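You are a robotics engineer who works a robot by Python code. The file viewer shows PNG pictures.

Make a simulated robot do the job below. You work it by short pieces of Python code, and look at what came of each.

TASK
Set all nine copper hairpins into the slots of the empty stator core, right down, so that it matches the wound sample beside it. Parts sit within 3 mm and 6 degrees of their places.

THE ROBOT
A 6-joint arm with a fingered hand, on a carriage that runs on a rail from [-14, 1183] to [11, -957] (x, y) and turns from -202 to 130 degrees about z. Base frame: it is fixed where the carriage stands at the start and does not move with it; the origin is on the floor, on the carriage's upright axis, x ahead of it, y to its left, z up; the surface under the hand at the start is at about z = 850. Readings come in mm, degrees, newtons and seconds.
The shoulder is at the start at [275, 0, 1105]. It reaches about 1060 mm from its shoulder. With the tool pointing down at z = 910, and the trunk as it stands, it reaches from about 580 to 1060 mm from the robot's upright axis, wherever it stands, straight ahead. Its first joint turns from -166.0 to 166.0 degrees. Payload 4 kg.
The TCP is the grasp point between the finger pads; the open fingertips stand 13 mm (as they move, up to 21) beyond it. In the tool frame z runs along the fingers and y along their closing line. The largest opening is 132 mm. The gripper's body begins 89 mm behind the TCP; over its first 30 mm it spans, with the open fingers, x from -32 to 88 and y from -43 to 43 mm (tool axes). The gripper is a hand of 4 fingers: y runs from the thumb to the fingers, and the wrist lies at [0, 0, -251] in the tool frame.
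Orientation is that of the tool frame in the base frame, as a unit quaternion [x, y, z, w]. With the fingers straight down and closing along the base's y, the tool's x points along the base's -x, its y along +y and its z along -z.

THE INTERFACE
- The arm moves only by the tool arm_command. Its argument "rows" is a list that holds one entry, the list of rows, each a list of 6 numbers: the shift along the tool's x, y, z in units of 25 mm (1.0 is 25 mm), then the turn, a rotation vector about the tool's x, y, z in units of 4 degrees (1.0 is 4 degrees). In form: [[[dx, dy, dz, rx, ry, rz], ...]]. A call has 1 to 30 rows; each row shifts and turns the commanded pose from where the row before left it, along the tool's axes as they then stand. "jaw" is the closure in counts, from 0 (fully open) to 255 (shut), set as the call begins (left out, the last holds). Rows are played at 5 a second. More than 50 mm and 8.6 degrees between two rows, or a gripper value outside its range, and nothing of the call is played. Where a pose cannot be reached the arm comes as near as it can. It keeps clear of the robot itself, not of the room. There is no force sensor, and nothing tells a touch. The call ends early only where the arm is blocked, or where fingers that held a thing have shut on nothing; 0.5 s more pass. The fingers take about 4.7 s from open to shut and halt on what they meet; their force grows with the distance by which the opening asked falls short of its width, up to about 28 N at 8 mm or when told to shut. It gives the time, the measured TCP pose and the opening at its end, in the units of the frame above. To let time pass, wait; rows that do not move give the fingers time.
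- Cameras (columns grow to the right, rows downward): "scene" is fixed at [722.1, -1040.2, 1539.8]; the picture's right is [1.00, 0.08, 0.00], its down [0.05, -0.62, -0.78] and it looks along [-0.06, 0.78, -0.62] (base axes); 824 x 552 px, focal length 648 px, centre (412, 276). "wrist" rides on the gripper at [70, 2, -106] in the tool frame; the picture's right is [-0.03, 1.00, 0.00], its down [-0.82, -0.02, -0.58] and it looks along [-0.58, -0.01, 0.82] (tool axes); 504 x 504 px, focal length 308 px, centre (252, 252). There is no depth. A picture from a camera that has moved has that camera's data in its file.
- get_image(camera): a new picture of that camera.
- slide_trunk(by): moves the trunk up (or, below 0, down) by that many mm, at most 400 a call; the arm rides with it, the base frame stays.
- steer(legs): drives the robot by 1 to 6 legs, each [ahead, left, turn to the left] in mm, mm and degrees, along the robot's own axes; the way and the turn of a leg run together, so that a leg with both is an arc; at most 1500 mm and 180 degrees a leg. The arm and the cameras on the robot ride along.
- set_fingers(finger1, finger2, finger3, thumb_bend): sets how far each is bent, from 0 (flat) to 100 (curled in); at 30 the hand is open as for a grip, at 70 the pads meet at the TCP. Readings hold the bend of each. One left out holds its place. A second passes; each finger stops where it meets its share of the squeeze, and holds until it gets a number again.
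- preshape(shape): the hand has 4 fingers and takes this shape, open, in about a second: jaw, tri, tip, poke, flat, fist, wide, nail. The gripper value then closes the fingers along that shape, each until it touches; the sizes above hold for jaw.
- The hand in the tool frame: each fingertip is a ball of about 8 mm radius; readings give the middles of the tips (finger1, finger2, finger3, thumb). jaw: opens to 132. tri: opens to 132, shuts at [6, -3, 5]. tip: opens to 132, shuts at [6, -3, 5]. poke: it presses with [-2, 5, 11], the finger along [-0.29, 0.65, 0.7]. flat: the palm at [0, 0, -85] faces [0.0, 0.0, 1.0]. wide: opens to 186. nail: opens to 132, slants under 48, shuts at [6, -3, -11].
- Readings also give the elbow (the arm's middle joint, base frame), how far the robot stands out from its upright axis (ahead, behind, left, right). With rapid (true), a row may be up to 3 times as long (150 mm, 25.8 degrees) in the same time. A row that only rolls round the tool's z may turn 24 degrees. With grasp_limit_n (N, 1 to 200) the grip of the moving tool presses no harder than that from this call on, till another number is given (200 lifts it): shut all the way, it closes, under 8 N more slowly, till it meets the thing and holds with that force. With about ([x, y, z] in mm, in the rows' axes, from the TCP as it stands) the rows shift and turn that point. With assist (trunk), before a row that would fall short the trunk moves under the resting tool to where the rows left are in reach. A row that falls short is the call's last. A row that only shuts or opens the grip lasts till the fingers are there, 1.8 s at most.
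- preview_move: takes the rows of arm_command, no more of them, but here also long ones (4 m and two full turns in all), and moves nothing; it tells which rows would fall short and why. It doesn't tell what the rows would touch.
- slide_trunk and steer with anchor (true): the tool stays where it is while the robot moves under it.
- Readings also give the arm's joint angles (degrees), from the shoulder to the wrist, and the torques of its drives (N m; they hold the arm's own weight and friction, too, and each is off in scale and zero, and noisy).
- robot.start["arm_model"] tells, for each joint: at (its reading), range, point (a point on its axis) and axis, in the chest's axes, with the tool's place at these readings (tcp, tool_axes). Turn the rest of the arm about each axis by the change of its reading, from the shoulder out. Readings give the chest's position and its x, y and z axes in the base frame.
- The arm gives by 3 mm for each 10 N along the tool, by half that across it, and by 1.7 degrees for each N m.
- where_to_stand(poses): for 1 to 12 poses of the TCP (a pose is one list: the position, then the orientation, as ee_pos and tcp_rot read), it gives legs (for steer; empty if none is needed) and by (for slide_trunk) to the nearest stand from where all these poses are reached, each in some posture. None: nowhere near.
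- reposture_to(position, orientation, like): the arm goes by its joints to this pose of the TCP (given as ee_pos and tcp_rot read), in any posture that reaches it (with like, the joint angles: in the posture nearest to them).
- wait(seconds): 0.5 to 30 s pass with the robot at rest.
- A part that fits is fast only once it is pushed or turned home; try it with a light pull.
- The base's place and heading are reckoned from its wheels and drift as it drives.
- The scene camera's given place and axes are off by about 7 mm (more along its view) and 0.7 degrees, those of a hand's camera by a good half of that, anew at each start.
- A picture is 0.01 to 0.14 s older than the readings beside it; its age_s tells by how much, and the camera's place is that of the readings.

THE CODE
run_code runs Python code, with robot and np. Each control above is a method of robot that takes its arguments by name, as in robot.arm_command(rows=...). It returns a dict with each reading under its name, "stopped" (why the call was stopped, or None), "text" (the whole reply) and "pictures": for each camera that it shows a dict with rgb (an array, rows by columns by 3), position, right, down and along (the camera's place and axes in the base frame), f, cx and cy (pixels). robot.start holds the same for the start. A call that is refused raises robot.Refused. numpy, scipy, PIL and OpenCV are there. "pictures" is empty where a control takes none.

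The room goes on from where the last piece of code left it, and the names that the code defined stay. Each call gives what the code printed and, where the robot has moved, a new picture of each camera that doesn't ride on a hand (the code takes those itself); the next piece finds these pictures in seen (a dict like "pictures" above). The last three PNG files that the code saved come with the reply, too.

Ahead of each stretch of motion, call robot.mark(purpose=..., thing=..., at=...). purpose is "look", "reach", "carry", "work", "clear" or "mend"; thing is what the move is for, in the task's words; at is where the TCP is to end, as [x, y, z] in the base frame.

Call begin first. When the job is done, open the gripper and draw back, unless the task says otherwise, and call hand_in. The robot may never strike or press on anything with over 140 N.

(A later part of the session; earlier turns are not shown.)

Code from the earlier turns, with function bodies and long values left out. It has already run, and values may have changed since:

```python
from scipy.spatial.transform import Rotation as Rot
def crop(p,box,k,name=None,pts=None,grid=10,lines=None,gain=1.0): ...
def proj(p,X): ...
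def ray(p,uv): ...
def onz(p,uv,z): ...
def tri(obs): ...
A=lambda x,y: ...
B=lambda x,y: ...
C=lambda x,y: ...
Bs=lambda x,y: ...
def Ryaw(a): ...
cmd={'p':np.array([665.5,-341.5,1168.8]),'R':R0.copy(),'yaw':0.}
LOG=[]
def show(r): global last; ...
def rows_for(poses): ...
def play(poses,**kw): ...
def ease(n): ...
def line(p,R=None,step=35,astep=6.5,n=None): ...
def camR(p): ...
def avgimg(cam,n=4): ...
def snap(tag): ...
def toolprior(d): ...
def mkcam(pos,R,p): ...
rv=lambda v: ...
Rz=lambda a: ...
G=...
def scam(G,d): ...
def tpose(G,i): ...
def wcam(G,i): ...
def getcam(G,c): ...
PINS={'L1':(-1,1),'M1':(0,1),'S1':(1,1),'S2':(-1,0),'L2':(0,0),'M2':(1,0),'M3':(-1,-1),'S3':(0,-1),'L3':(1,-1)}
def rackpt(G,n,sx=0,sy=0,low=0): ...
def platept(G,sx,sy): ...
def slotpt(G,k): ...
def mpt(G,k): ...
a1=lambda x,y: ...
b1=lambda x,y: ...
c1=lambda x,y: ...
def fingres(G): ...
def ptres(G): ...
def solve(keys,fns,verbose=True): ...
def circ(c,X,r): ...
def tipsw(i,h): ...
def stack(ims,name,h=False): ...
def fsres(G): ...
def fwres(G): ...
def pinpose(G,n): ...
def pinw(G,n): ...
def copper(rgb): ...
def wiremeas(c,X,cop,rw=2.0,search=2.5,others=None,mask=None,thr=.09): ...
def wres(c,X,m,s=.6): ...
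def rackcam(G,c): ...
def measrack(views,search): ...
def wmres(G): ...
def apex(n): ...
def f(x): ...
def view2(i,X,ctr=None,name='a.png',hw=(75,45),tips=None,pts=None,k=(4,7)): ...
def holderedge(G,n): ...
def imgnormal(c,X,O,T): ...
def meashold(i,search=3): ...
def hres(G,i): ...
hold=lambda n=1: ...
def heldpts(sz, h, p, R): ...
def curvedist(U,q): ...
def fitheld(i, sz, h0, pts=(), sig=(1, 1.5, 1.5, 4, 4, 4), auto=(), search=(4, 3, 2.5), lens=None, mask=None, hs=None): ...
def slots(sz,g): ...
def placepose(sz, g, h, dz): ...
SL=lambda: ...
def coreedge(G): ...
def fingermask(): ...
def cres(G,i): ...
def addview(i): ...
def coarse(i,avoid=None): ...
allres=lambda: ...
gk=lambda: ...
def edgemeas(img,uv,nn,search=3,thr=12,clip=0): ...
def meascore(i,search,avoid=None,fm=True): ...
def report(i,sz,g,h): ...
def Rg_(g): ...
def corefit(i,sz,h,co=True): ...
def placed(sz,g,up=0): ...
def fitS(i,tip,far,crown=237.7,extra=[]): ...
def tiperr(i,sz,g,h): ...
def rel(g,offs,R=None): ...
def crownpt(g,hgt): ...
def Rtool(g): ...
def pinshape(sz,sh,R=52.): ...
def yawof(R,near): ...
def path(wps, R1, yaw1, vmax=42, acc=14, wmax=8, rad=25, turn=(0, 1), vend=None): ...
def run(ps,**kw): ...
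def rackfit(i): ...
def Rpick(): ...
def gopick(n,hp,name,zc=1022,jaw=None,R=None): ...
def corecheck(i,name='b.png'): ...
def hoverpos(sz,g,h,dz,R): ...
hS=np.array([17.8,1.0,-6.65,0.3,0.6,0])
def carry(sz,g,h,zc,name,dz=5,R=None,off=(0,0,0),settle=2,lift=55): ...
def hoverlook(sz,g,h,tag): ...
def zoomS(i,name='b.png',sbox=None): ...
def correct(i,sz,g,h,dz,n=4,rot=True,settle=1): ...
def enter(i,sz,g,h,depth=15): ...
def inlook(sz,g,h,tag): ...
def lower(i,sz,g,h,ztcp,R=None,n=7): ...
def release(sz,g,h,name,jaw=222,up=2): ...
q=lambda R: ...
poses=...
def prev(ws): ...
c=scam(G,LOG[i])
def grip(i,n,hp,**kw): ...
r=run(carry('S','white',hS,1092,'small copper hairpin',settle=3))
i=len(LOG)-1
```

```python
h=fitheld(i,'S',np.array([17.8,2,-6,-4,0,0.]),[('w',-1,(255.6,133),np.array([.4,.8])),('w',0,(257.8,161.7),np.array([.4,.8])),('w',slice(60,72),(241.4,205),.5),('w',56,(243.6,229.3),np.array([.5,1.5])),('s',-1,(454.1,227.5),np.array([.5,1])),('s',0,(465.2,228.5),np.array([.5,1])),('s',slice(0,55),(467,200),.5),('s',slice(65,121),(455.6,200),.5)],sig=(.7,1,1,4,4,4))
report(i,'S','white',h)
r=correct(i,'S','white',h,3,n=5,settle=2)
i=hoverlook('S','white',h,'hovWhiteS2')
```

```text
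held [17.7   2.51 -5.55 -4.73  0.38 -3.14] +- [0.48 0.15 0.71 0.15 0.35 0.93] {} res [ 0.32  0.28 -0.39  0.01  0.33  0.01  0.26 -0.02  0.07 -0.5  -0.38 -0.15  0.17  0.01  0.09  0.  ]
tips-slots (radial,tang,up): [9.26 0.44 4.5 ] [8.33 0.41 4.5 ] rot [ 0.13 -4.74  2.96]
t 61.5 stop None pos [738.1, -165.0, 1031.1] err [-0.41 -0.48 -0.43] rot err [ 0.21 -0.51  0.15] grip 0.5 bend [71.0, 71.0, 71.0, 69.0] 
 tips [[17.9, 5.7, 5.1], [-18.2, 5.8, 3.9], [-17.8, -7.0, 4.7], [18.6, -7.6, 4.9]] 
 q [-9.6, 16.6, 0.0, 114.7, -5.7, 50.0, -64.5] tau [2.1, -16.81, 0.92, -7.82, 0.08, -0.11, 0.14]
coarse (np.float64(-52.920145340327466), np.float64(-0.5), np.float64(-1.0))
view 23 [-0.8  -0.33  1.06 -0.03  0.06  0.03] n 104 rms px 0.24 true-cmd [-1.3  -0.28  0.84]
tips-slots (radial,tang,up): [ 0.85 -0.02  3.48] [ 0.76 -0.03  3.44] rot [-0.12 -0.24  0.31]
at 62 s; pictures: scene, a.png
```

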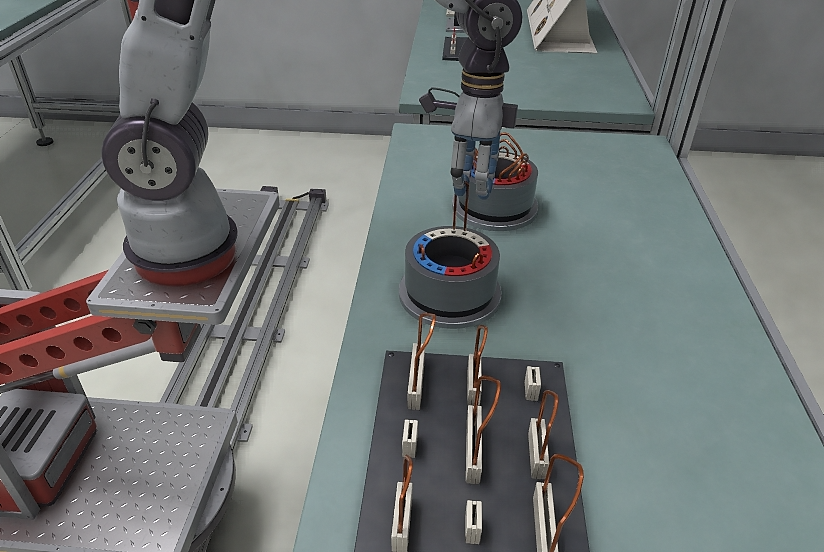

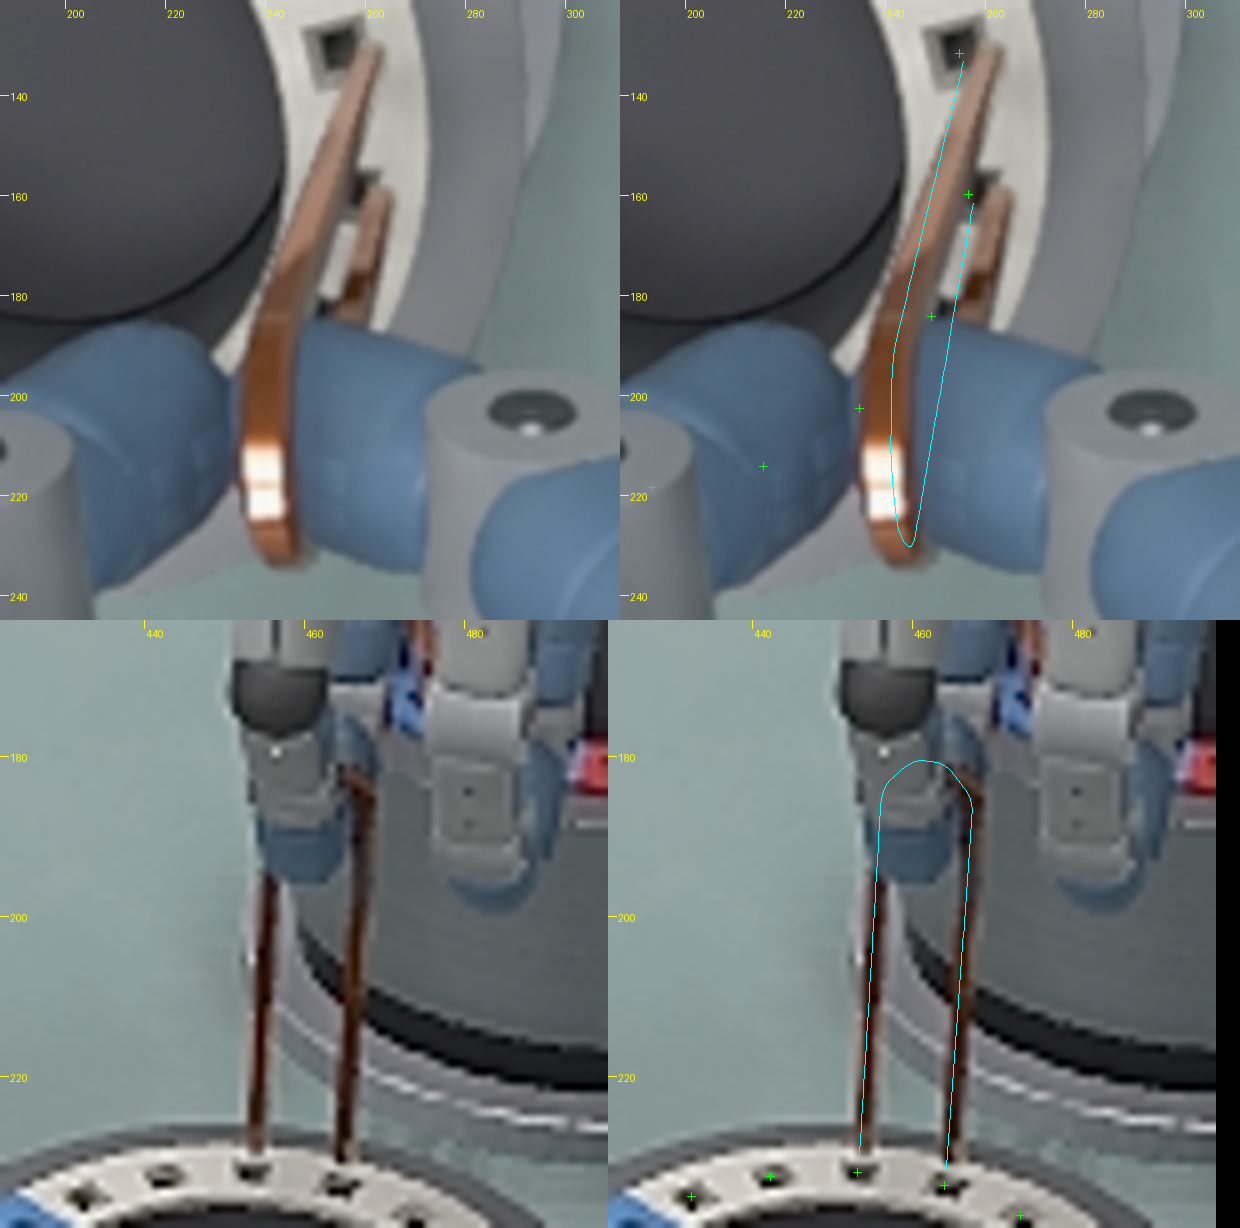

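```python
h=fitheld(i,'S',h+[0,0,0,-2,0,0],[('w',-1,(260.9,132.3),np.array([.4,.8])),('w',0,(263,160.8),np.array([.4,.8])),('w',slice(60,72),(240.2,205),.5),('w',56,(243.4,229.5),np.array([.7,1.5]))],sig=(.5,1,.5,4,4,4))
report(i,'S','white',h)
r=correct(i,'S','white',h,2.5,n=4,rot=False,settle=1)
i=hoverlook('S','white',h,'hovWhiteS3')
```

```text
held [17.67  2.13 -5.57 -7.04  0.65 -4.16] +- [0.43 0.17 0.47 0.16 0.34 0.95] {} res [-0.07 -0.04  0.07  0.05 -0.19 -0.01 -0.16 -0.12]
tips-slots (radial,tang,up): [4.42 0.43 3.58] [4.   0.42 3.62] rot [ 0.13 -2.55  1.33]
t 63.0 stop None pos [738.0, -168.1, 1030.4] err [-0.25  0.65 -0.03] rot err [ 0.22 -0.4   0.15] grip 0.5 bend [71.0, 71.0, 71.0, 69.0] 
 tips [[17.9, 5.7, 5.1], [-18.2, 5.8, 3.9], [-17.8, -7.0, 4.7], [18.6, -7.6, 4.9]] 
 q [-9.1, 16.7, 0.0, 114.8, -5.7, 49.8, -64.9] tau [1.39, -16.95, 0.81, -7.89, -0.04, -0.1, 0.2]
coarse (np.float64(-50.23231463871708), np.float64(-1.5), np.float64(-2.0))
view 24 [-1.11 -1.24  0.91 -0.03  0.06  0.01] n 103 rms px 0.13 true-cmd [-0.61  0.17  0.75]
tips-slots (radial,tang,up): [ 0.74 -0.49  2.4 ] [ 0.32 -0.5   2.46] rot [ 0.2  -2.53  1.32]
at 63 s; pictures: scene, a.png
```

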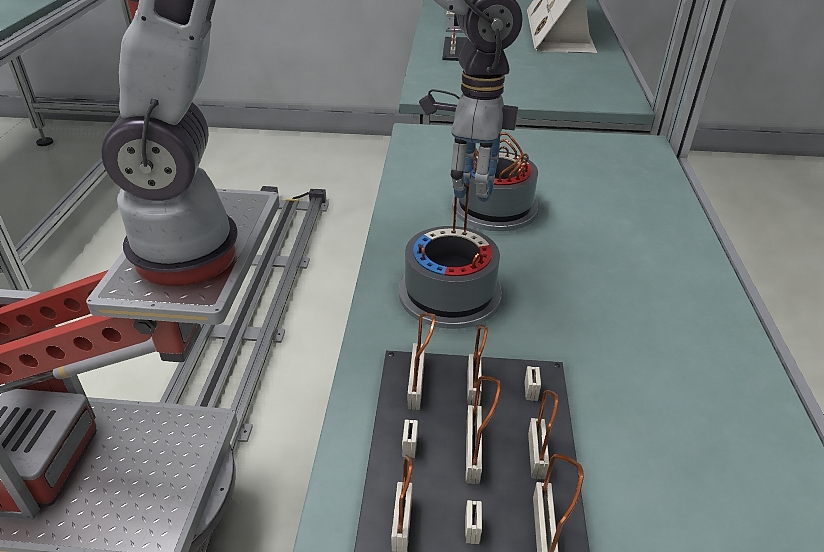

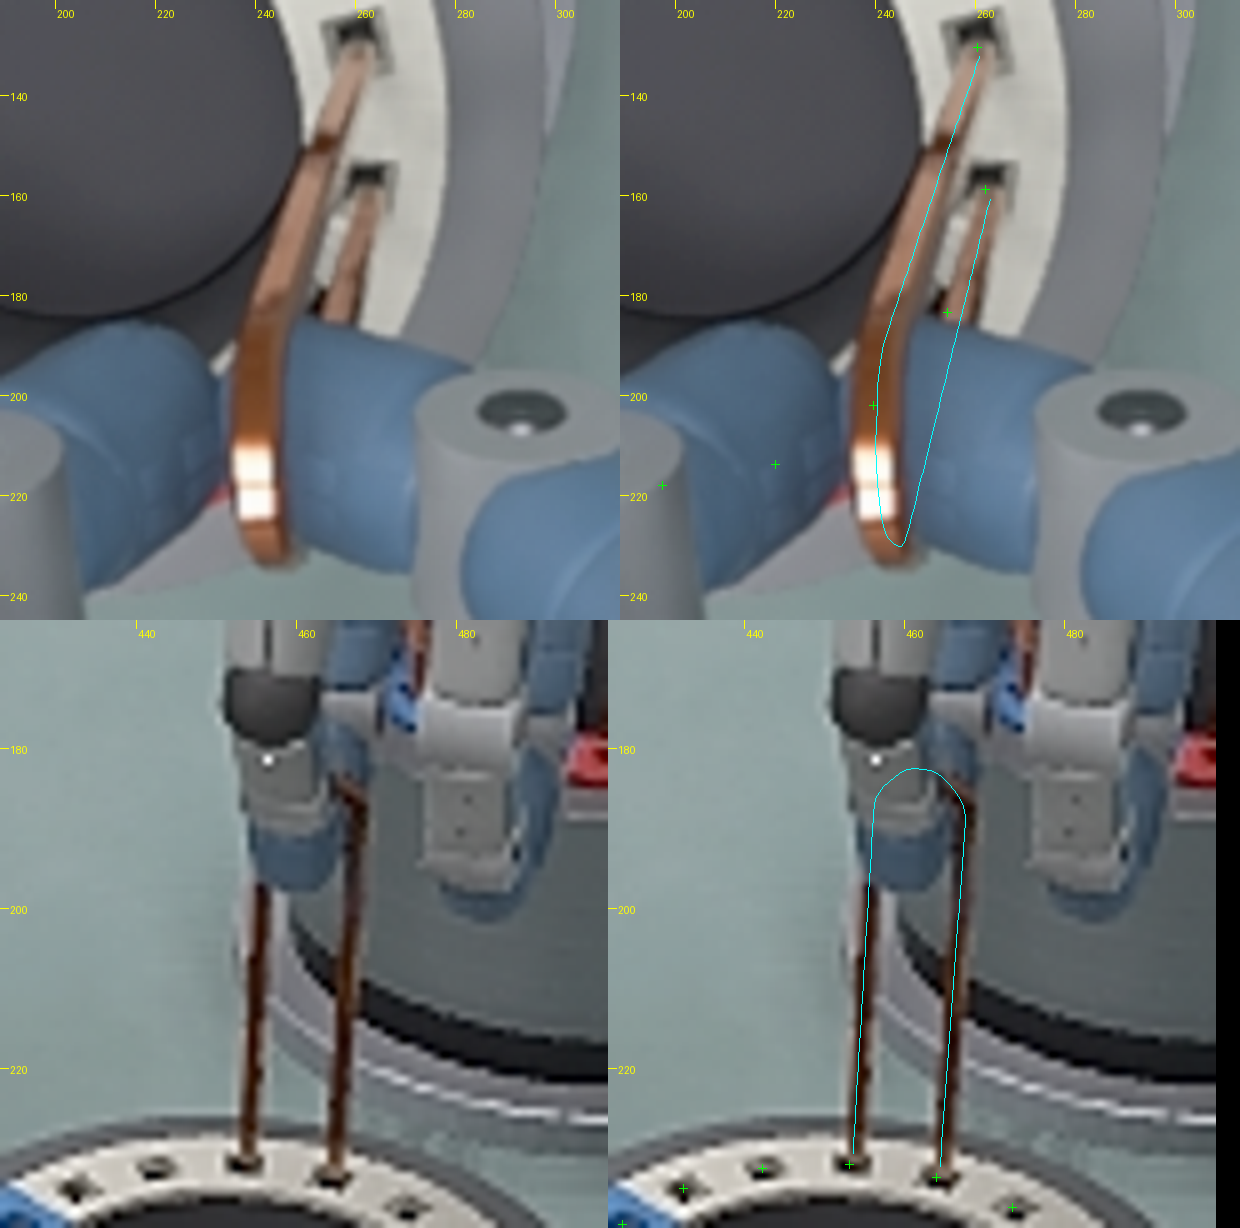

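```python
def enter(i,sz,g,h,depth=16):
    e=Rg_(g).T@tiperr(i,sz,g,h);zs=[];z=e[2];st=1.5
    X=heldpts(sz,h,*tpose(G,i));Y=placed(sz,g);ec=Rg_(g).T@(X[60]-Y[len(Y)//2])-e
    while z>-depth:
        z=max(-depth,z-st);zs.append(z);st=2.2 if z>-4 else st+.7
    return play(rel(g,[[-e[0]*f-ec[0]*u,-e[1]*f-ec[1]*u,z-e[2]] for z in zs for f in [min(1,(e[2]-z)/max(1.5,e[2]-1))] for u in [np.clip((-z-4)/(depth-4),0,1)]]))
r=enter(i,'S','white',h);i=inlook('S','white',h,'inWhiteS')
```

```text
t 65.0 stop None pos [737.4, -165.5, 1010.6] err [-0.58 -0.46 -1.4 ] rot err [ 0.22 -0.4   0.15] grip 0.5 bend [71.0, 71.0, 71.0, 69.0] 
 tips [[17.9, 5.7, 5.1], [-18.2, 5.8, 3.9], [-17.8, -7.0, 4.7], [18.6, -7.6, 4.9]] 
 q [-9.5, 18.3, 0.0, 115.9, -6.0, 47.1, -64.2] tau [1.73, -17.63, 1.14, -7.75, 0.05, -0.03, 0.18]
coarse (np.float64(-49.88245971992914), np.float64(-0.5), np.float64(-2.0))
view 25 [-0.43 -0.14  1.57 -0.03  0.03  0.02] n 101 rms px 0.15 true-cmd [-0.68 -0.31  0.26]
tips-slots (radial,tang,up): [  3.89   0.39 -16.51] [  3.46   0.38 -16.46] rot [ 0.21 -2.55  1.34]
at 65 s; pictures: scene, a.png
```

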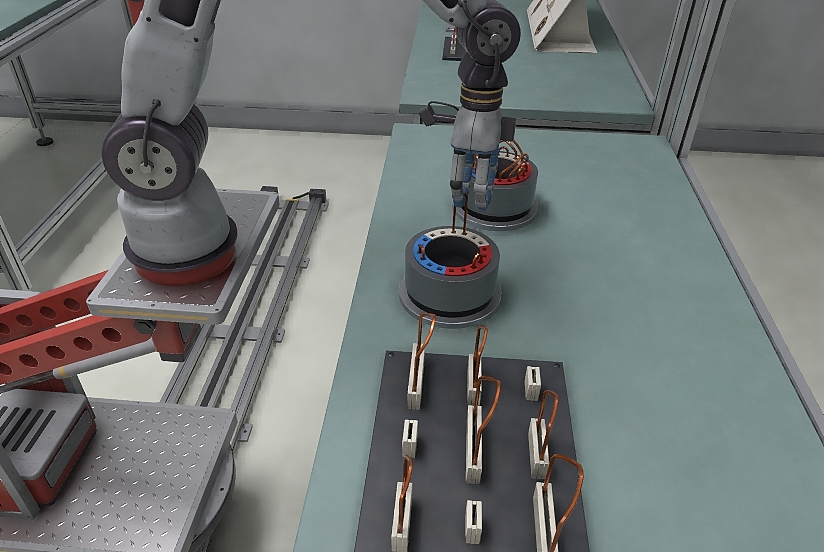

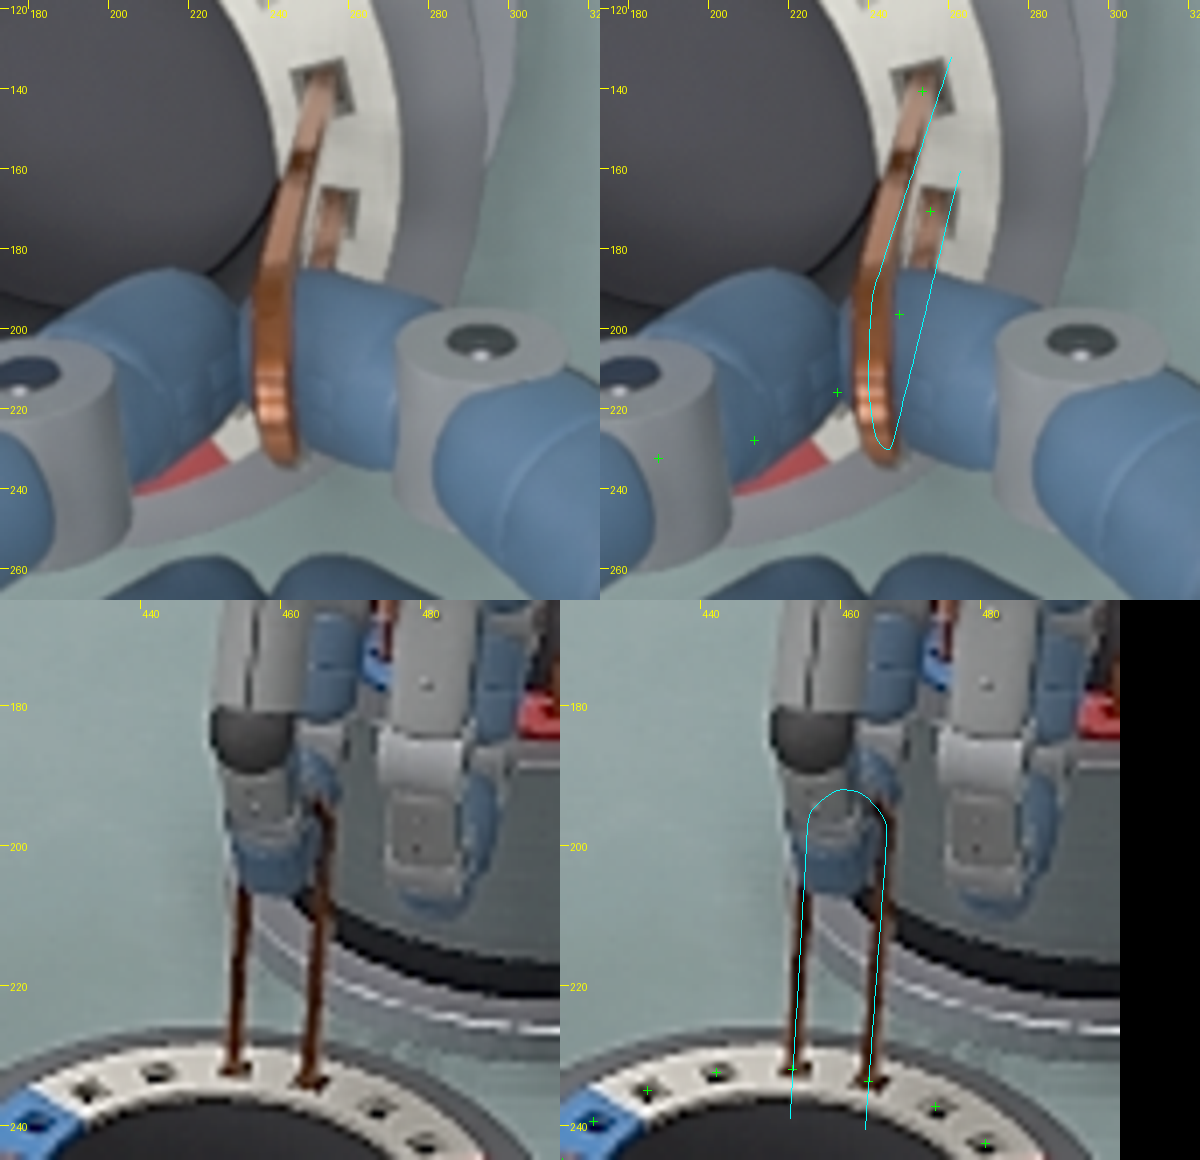

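```python
r=lower(i,'S','white',h,957.3)
assert not r['stopped']
i=release('S','white',h,'small copper hairpin')
XM=pinshape('M',G['shM']);print(XM[38:62])
```

```text
t 66.9 stop None pos [736.8, -164.6, 957.3] err [-1.24 -0.05  0.26] rot err [ 0.21 -0.51  0.15] grip 1.2 bend [71.0, 71.0, 71.0, 69.0] 
 tips [[17.6, 6.8, 4.5], [-18.3, 5.7, 4.8], [-17.8, -7.0, 4.7], [18.6, -7.6, 4.9]] 
 q [-9.6, 23.3, 0.0, 118.6, -6.9, 39.4, -62.9] tau [1.64, -19.09, 1.1, -6.61, 0.13, -0.06, 0.13]
t 68.5 stop None pos [738.3, -165.1, 959.2] err [ 0.26 -0.55  0.16] rot err [ 0.22 -0.4   0.15] grip 17.4 bend [65.0, 65.0, 65.0, 65.0] 
 tips [[17.6, 17.2, 5.0], [-18.0, 17.4, 4.8], [-17.9, -17.2, 4.7], [18.6, -17.6, 5.4]] 
 q [-9.6, 23.2, 0.0, 118.3, -6.8, 39.9, -63.0] tau [1.89, -18.42, 0.85, -7.0, 0.1, 0.0, 0.15]
coarse (np.float64(-44.01253292162224), np.float64(-0.5), np.float64(-2.5))
view 26 [-1.13 -0.82  0.8  -0.01  0.03  0.  ] n 93 rms px 0.19 true-cmd [-0.79 -0.43  1.29]
[[  0.   -26.    78.86]
 [  0.   -26.    80.94]
 [  0.   -26.    83.01]
 [  0.   -25.99  85.09]
 [  0.03 -25.94  87.13]
 [  0.15 -25.73  89.09]
 [  0.47 -25.17  90.84]
 [  1.01 -24.16  92.36]
 [  1.68 -22.84  93.71]
 [  2.37 -21.38  94.99]
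 [  3.02 -19.88  96.25]
 [  3.62 -18.35  97.52]
 [  4.18 -16.8   98.79]
 [  4.68 -15.23 100.05]
 [  5.14 -13.65 101.32]
 [  5.55 -12.06 102.58]
 [  5.9  -10.46 103.85]
 [  6.21  -8.84 105.11]
 [  6.46  -7.21 106.37]
 [  6.67  -5.55 107.55]
 [  6.83  -3.82 108.53]
 [  6.93  -1.96 109.14]
 [  6.97   0.   109.33]
 [  6.93   1.96 109.14]]
at 69 s; pictures: scene, a.png
```

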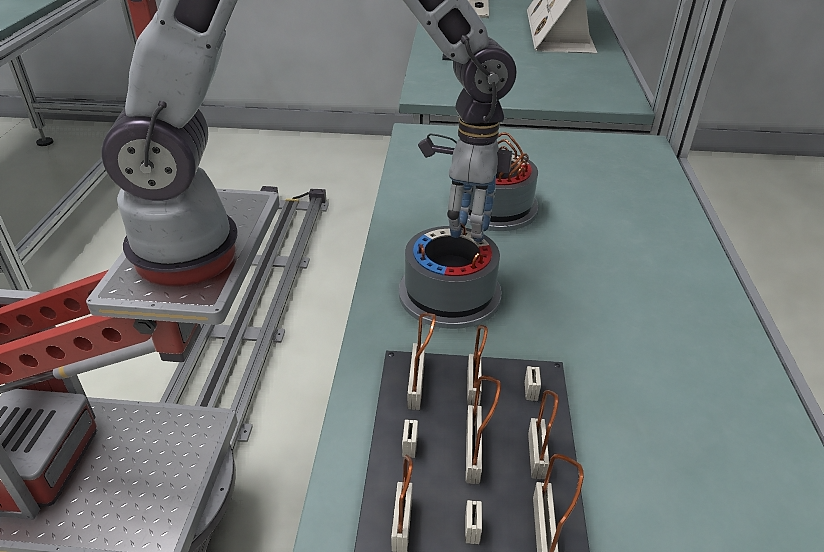

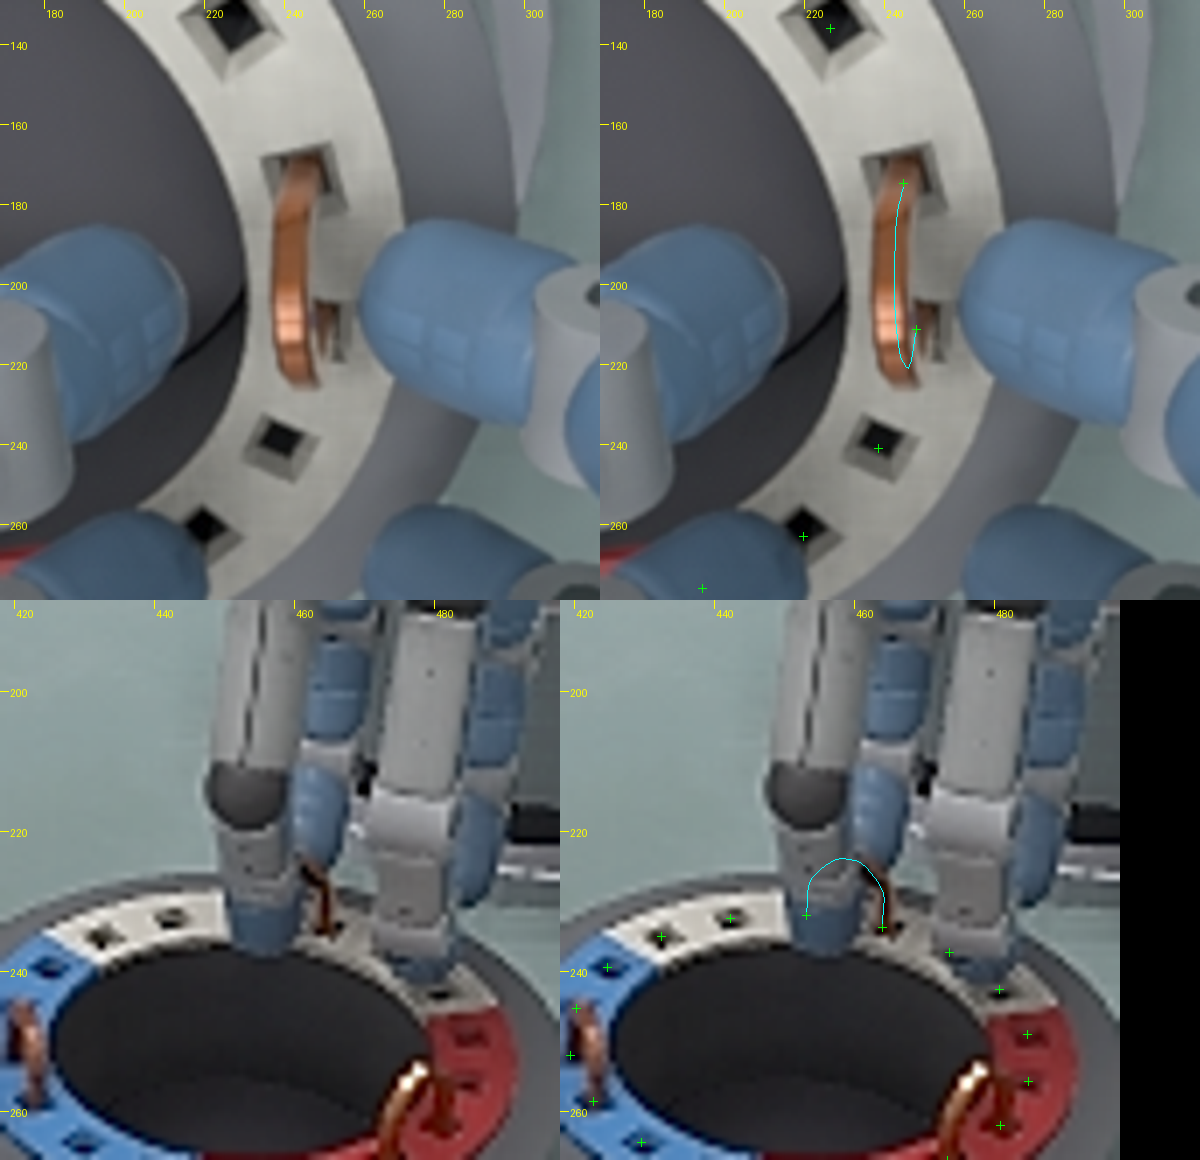

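```python
cmd['p']=cmd['p']+[-.7,-.3,0.3]
hpM=[0,6.3,-18.8]
i=gopick('M1',hpM,'medium copper hairpin',zc=1022,jaw=203)
c=scam(G,LOG[i]);stack([crop(c,(405,215,502,285),7,gain=1.2),crop(c,(458,125,540,195),8,gain=1.2)],'b.png',True)
```

```text
16 every row is in reach
fingertips at the last pose, as now be
t 72.2 stop None pos [758.4, -421.8, 950.8] err [ 1.92 -1.38 -0.04] rot err [-0.08  0.08  0.05] grip 26.9 bend [62.0, 62.0, 62.0, 62.0] 
 tips [[17.4, 22.3, 4.9], [-18.0, 22.0, 4.3], [-18.1, -21.0, 5.1], [18.1, -22.5, 5.7]] 
 q [22.3, 28.9, 0.0, 109.5, -0.2, 41.6, -22.8] tau [1.34, -21.47, 0.92, -6.97, 0.09, -0.21, 0.16]
view 27 [-0.64  0.34  0.4  -0.03 -0.04 -0.07] n 96 true-cmd [ 0.95 -0.09  0.42]
apex in tool [  0.06   5.35 -18.38]
at 72 s; pictures: scene, a.png, b.png
```

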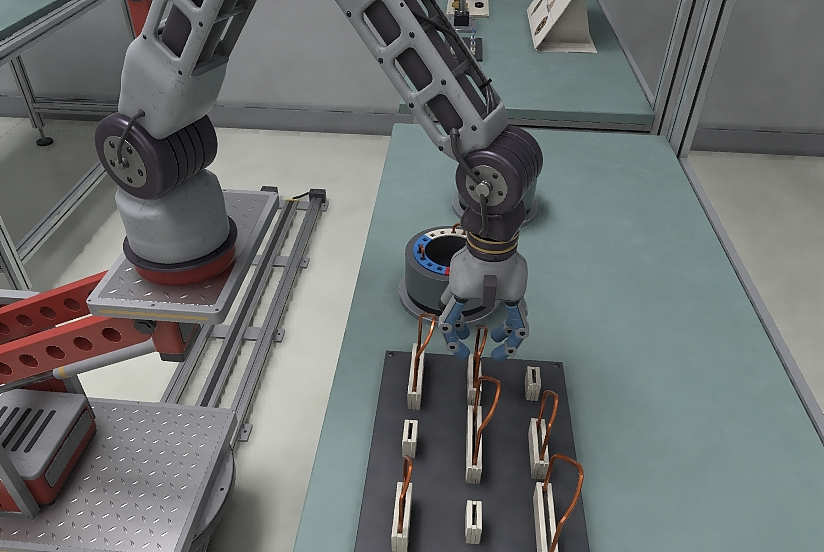

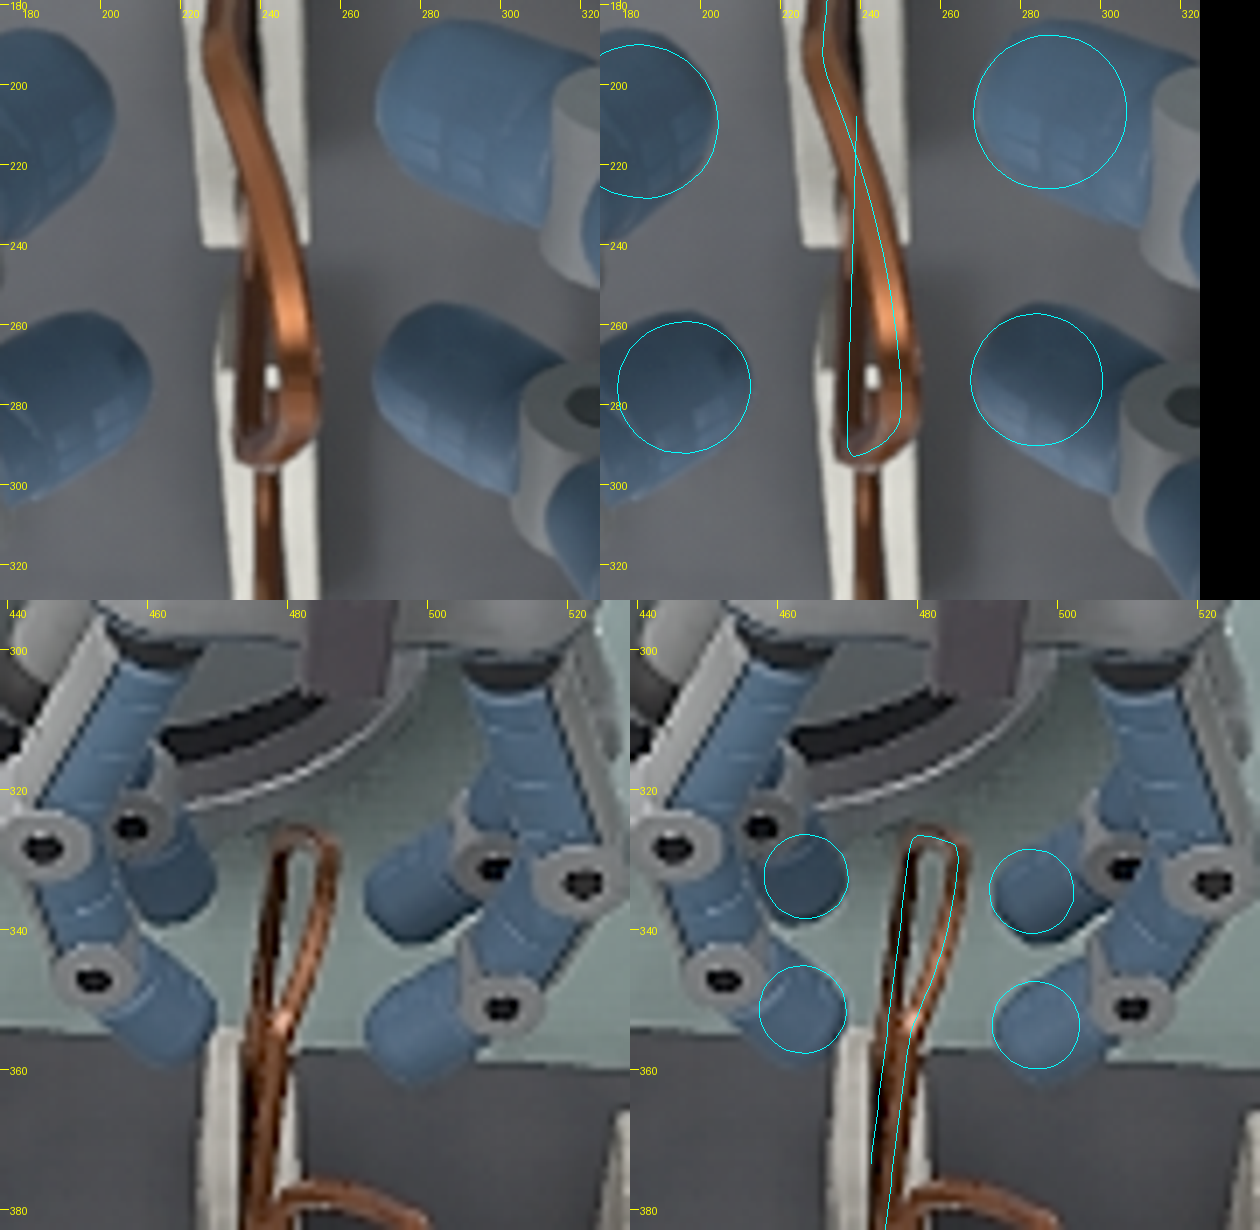

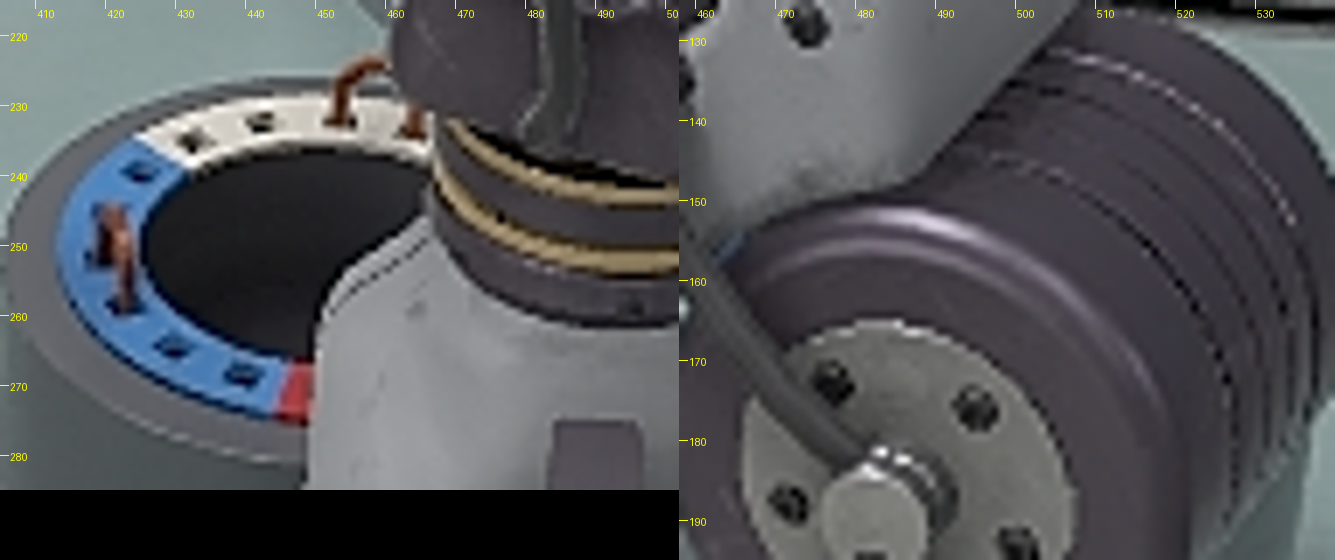

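```python
def grip(i,n,hp,rows=8,**kw):
    p,R=tpose(G,i);e=apex(n)-(p+R@np.array(hp,float))
    ps=line(cmd['p']+e*.8,n=1);r=play(ps*rows,**{'jaw':255,**kw});return r
grip(i,'M1',[0,7.3,-19])
d=snap('gripM1');i=len(LOG)-1;rackfit(i);view2(i,pinw(G,'M1'),ctr=apex('M1')-[0,0,25],hw=(100,43),k=(3,7))
```

```text
t 74.1 stop None pos [755.5, -421.2, 949.7] err [ 0.58 -0.81 -0.64] rot err [-0.08  0.08  0.05] grip 0.0 bend [72.0, 72.0, 72.0, 70.0] 
 tips [[18.0, 4.0, 4.0], [-17.5, 4.2, 4.4], [-17.8, -3.5, 4.4], [18.2, -4.1, 4.8]] 
 q [22.4, 28.8, 0.0, 109.8, -0.2, 41.5, -22.9] tau [1.4, -21.62, 0.86, -7.35, 0.07, -0.22, 0.19]
view 28 [ 0.74  0.1   0.89 -0.05 -0.   -0.05] n 84 true-cmd [ 0.93 -0.13  0.72]
at 74 s; pictures: scene, a.png
```

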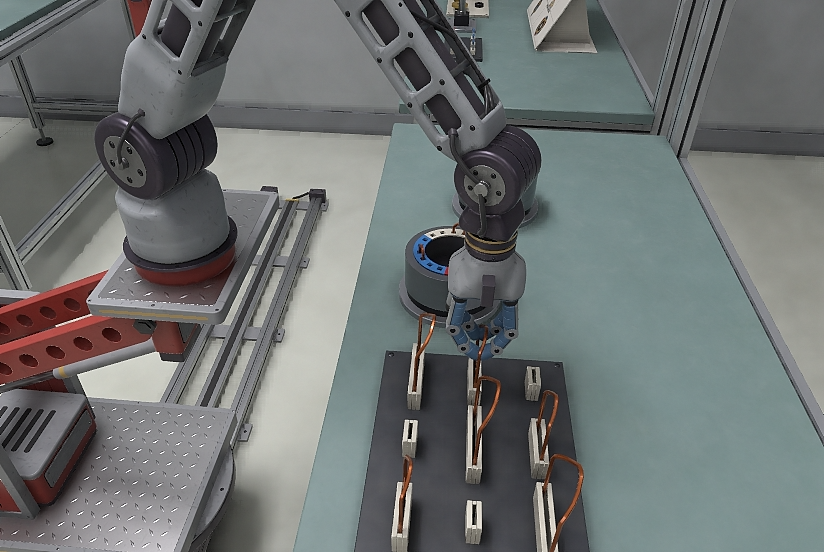

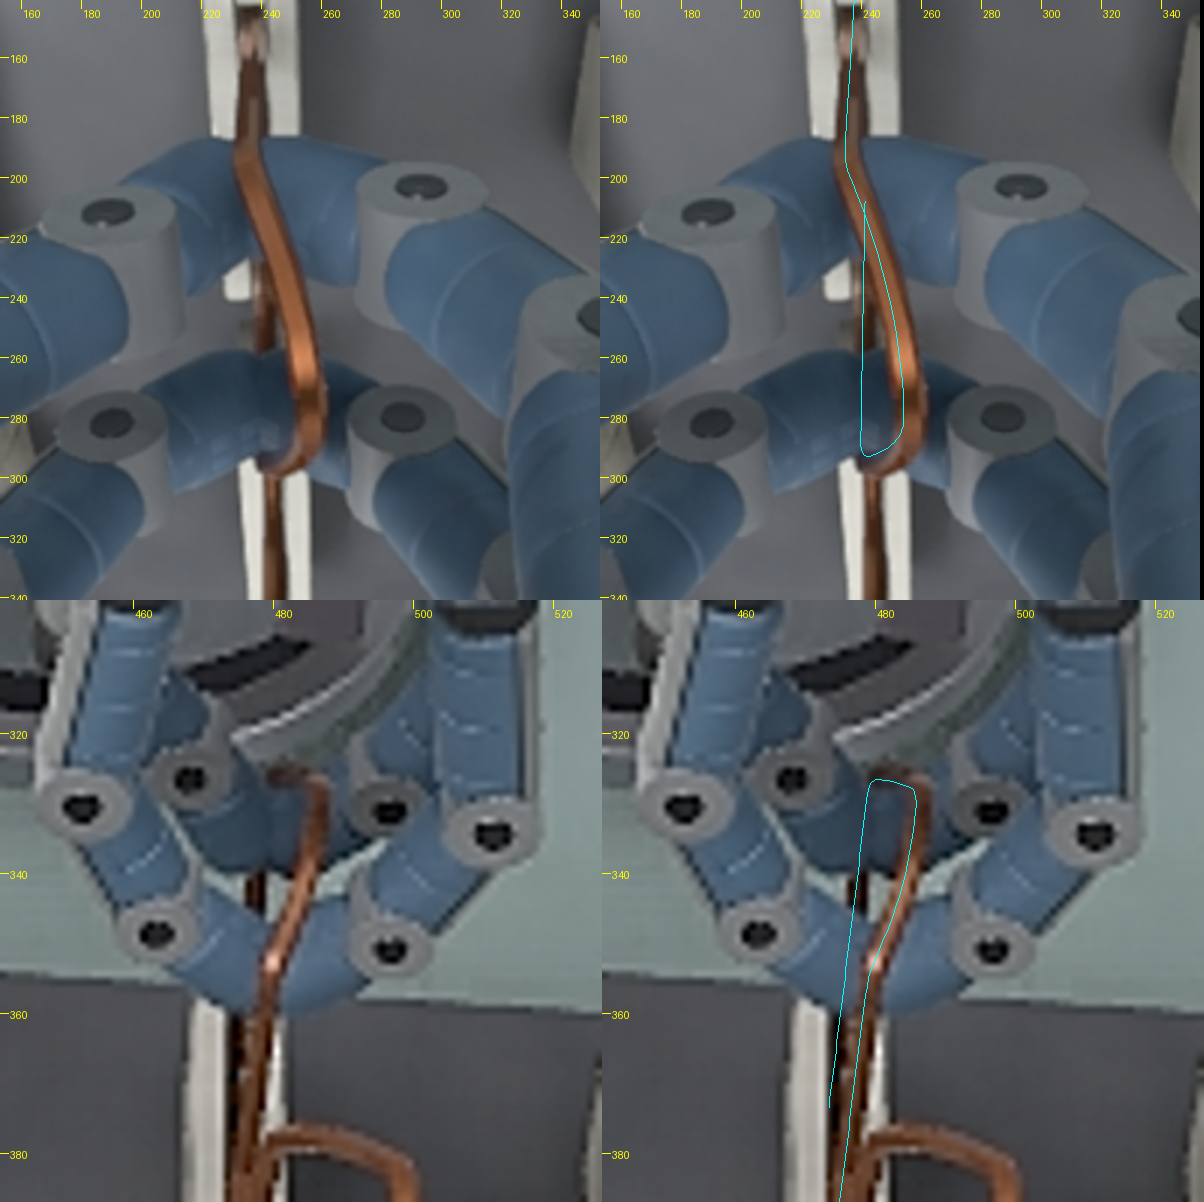

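```python
hM=np.array([0,8,-20.3,0,0,0.])
r=run(carry('M','red',hM,1066,'medium copper hairpin',dz=6,settle=3))
def zoomM(i,sz,h,name='b.png',wb=(205,90,290,310),k=5):
    cw=wcam(G,i);cs=scam(G,LOG[i]);X=heldpts(sz,h,*tpose(G,i));u=proj(cs,X[[22,-23]].mean(0)).astype(int);w=26 if sz=='M' else 34
    stack([crop(cw,wb,k,gain=1.3,grid=10,lines=[proj(cw,X)]),crop(cs,(u[0]-w,u[1]-45,u[0]+w,u[1]+45),12,gain=1.3,grid=5,lines=[proj(cs,X)])],name,True)
d=snap('hovRedM');i=len(LOG)-1;corefit(i,'M',hM);report(i,'M','red',hM);zoomM(i,'M',hM)
```

```text
21 every row is in reach
t 78.6 stop None pos [745.7, -237.2, 1034.0] err [-0.61 -0.11 -1.17] rot err [-0.05 -0.15  0.17] grip 0.0 bend [74.0, 71.0, 72.0, 70.0] 
 tips [[17.9, 0.3, 2.8], [-17.9, 5.4, 5.1], [-17.8, -3.5, 4.4], [18.5, -6.5, 6.5]] 
 q [1.7, 16.3, 0.0, 114.4, 0.0, 49.3, 37.5] tau [1.73, -17.23, 0.95, -8.09, 0.14, -0.13, 0.22]
coarse (np.float64(-52.8199269346031), np.float64(-1.0), np.float64(0.5))
view 29 [ 0.    0.03  1.26  0.01  0.04 -0.04] n 91 rms px 0.17 true-cmd [-0.33  0.09  0.91]
tips-slots (radial,tang,up): [-0.11 -0.06  6.89] [-0.18 -0.09  6.93] rot [ 0.04 -0.11  0.09]
at 79 s; pictures: scene, b.png
```

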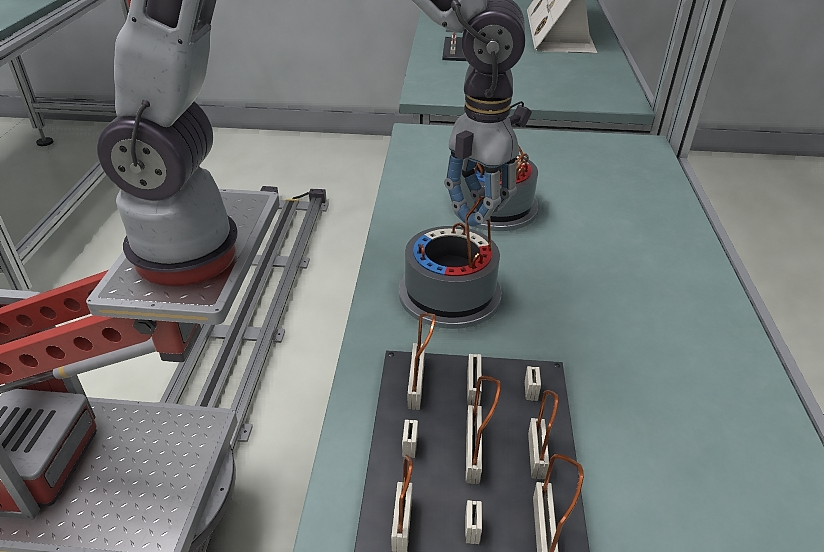

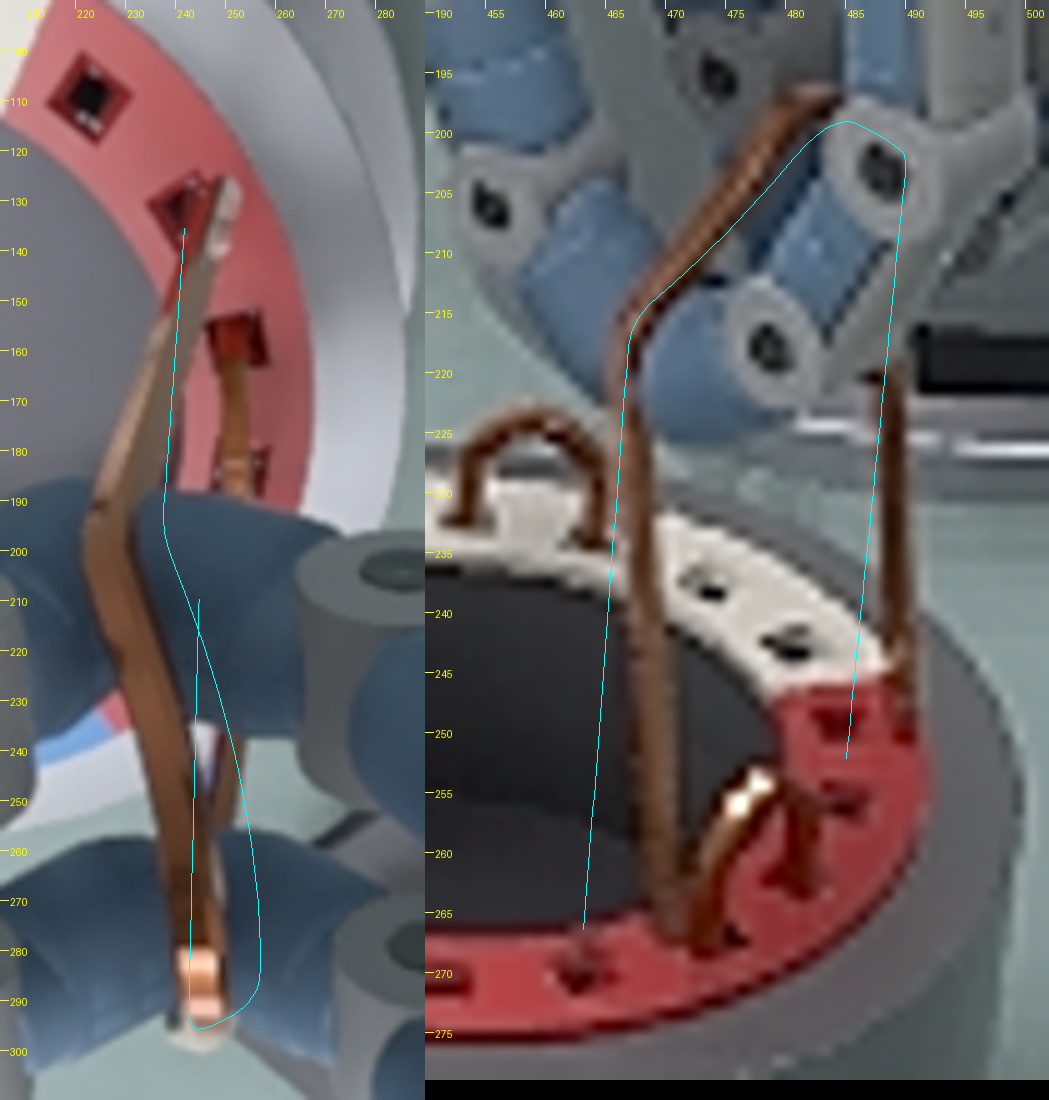

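```python
NL,FL,NR,FR=slice(78,121),slice(0,43),slice(58,80),slice(41,62)
s2=np.array([.6,1.2])
h=fitheld(i,'M',np.array([0,2,-20.3,-7,2,-4.]),[('w',-1,(249.6,128),s2),('w',NL,(237,163),.6),('w',slice(70,85),(226.6,196),.8),('w',NR,(235,230),.6),('w',NR,(244.4,276),.6),('w',FR,(245.6,295.6),1),('w',FL,(251.4,246),.8),
 ('s',0,(470.6,266.5),s2),('s',FL,(468.3,239),.6),('s',slice(38,50),(466.9,216.9),.6),('s',FR,(474.6,206.1),.6),('s',slice(55,66),(482.5,197.3),.6),('s',NL,(489,226.5),.6),('s',-1,(489.9,249.8),s2)],sig=(2,5,3,8,5,8))
report(i,'M','red',h);zoomM(i,'M',h)
def com(sz):
    X=pinshape(sz,G['sh'+sz]);w=np.linalg.norm(np.diff(X,axis=0),axis=1);return ((X[1:]+X[:-1])/2*w[:,None]).sum(0)/w.sum()
print(com('M'),com('L'))
```

```text
held [ -0.85   3.53 -21.91  -6.3    3.39  -5.2 ] +- [0.53 0.19 0.48 0.21 0.46 0.48] {} res [-0.37 -0.23 -0.77 -0.26  0.11  0.03  0.08 -0.02  0.24 -0.04 -0.01 -0.02  0.55  0.09  0.01  0.79 -0.55  0.04 -0.67 -0.12 -0.38 -0.26 -0.02  0.46  0.36 -0.02
  0.    0.56]
tips-slots (radial,tang,up): [9.61 5.63 7.19] [ 4.66  5.29 10.02] rot [ 3.43 -6.41  5.29]
[ 1.23 -0.   60.17] [ 4.57  0.   69.99]
at 79 s; pictures: b.png
```

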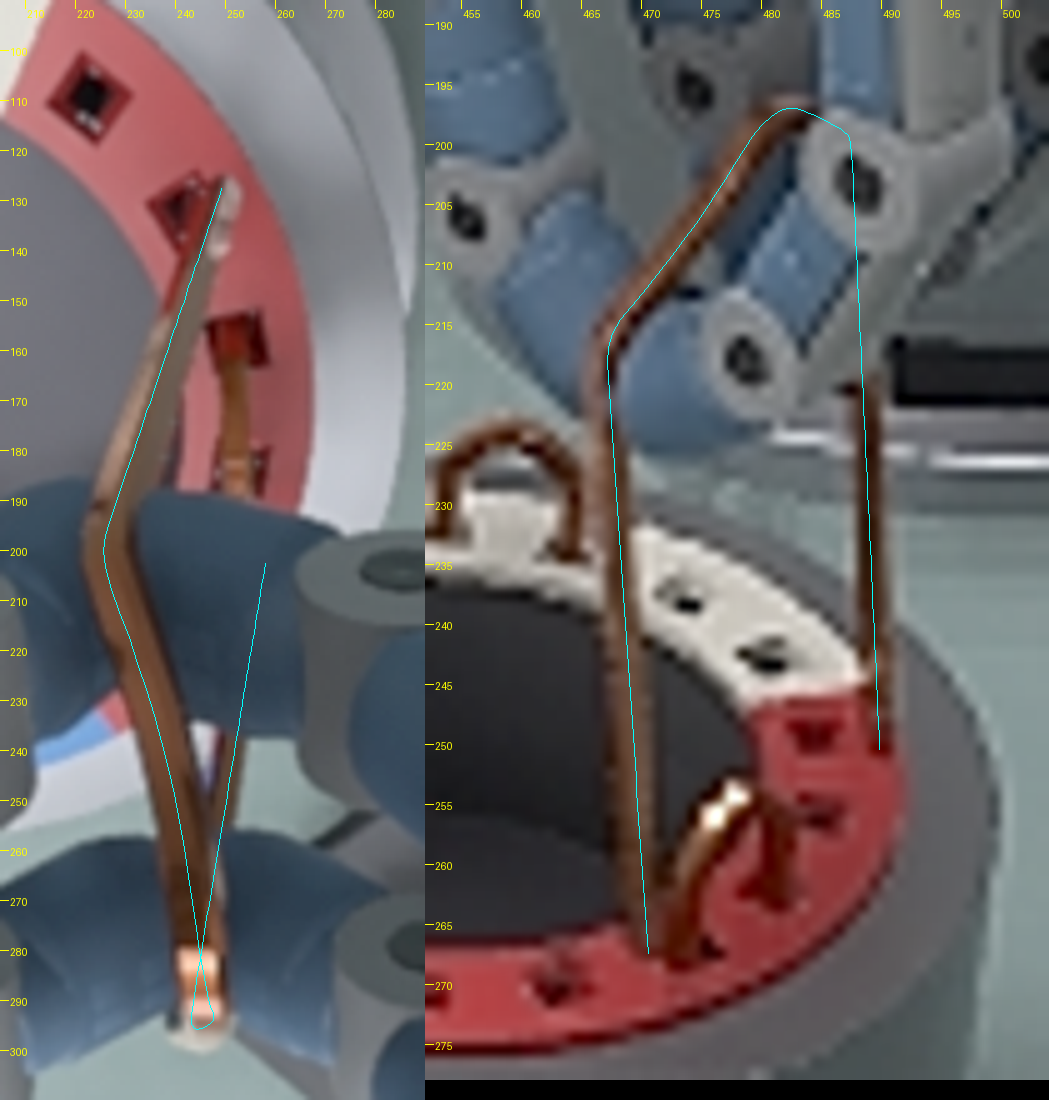

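```python
r=correct(i,'M','red',h,3.5,n=5,settle=1)
d=snap('hovRedM2');i=len(LOG)-1;corefit(i,'M',h);report(i,'M','red',h);zoomM(i,'M',h)
```

```text
t 79.9 stop None pos [749.4, -238.3, 1029.7] err [ 1.13  0.23 -0.94] rot err [-0.1  -0.28  0.01] grip 0.0 bend [74.0, 71.0, 72.0, 70.0] 
 tips [[17.9, 0.3, 2.8], [-17.9, 5.4, 5.1], [-17.8, -3.5, 4.4], [17.7, -6.7, 6.2]] 
 q [2.6, 20.5, 0.0, 109.1, 1.6, 57.2, 41.0] tau [1.68, -18.51, 1.05, -8.09, 0.23, 0.06, 0.19]
coarse (np.float64(-49.48731529758829), np.float64(-1.5), np.float64(-0.5))
view 30 [-0.51 -0.58  0.44 -0.02  0.    0.18] n 92 rms px 0.19 true-cmd [ 0.58  0.11 -0.07]
tips-slots (radial,tang,up): [0.98 0.71 2.49] [0.88 0.69 2.55] rot [ 0.07 -0.16  0.11]
at 80 s; pictures: scene, b.png
```

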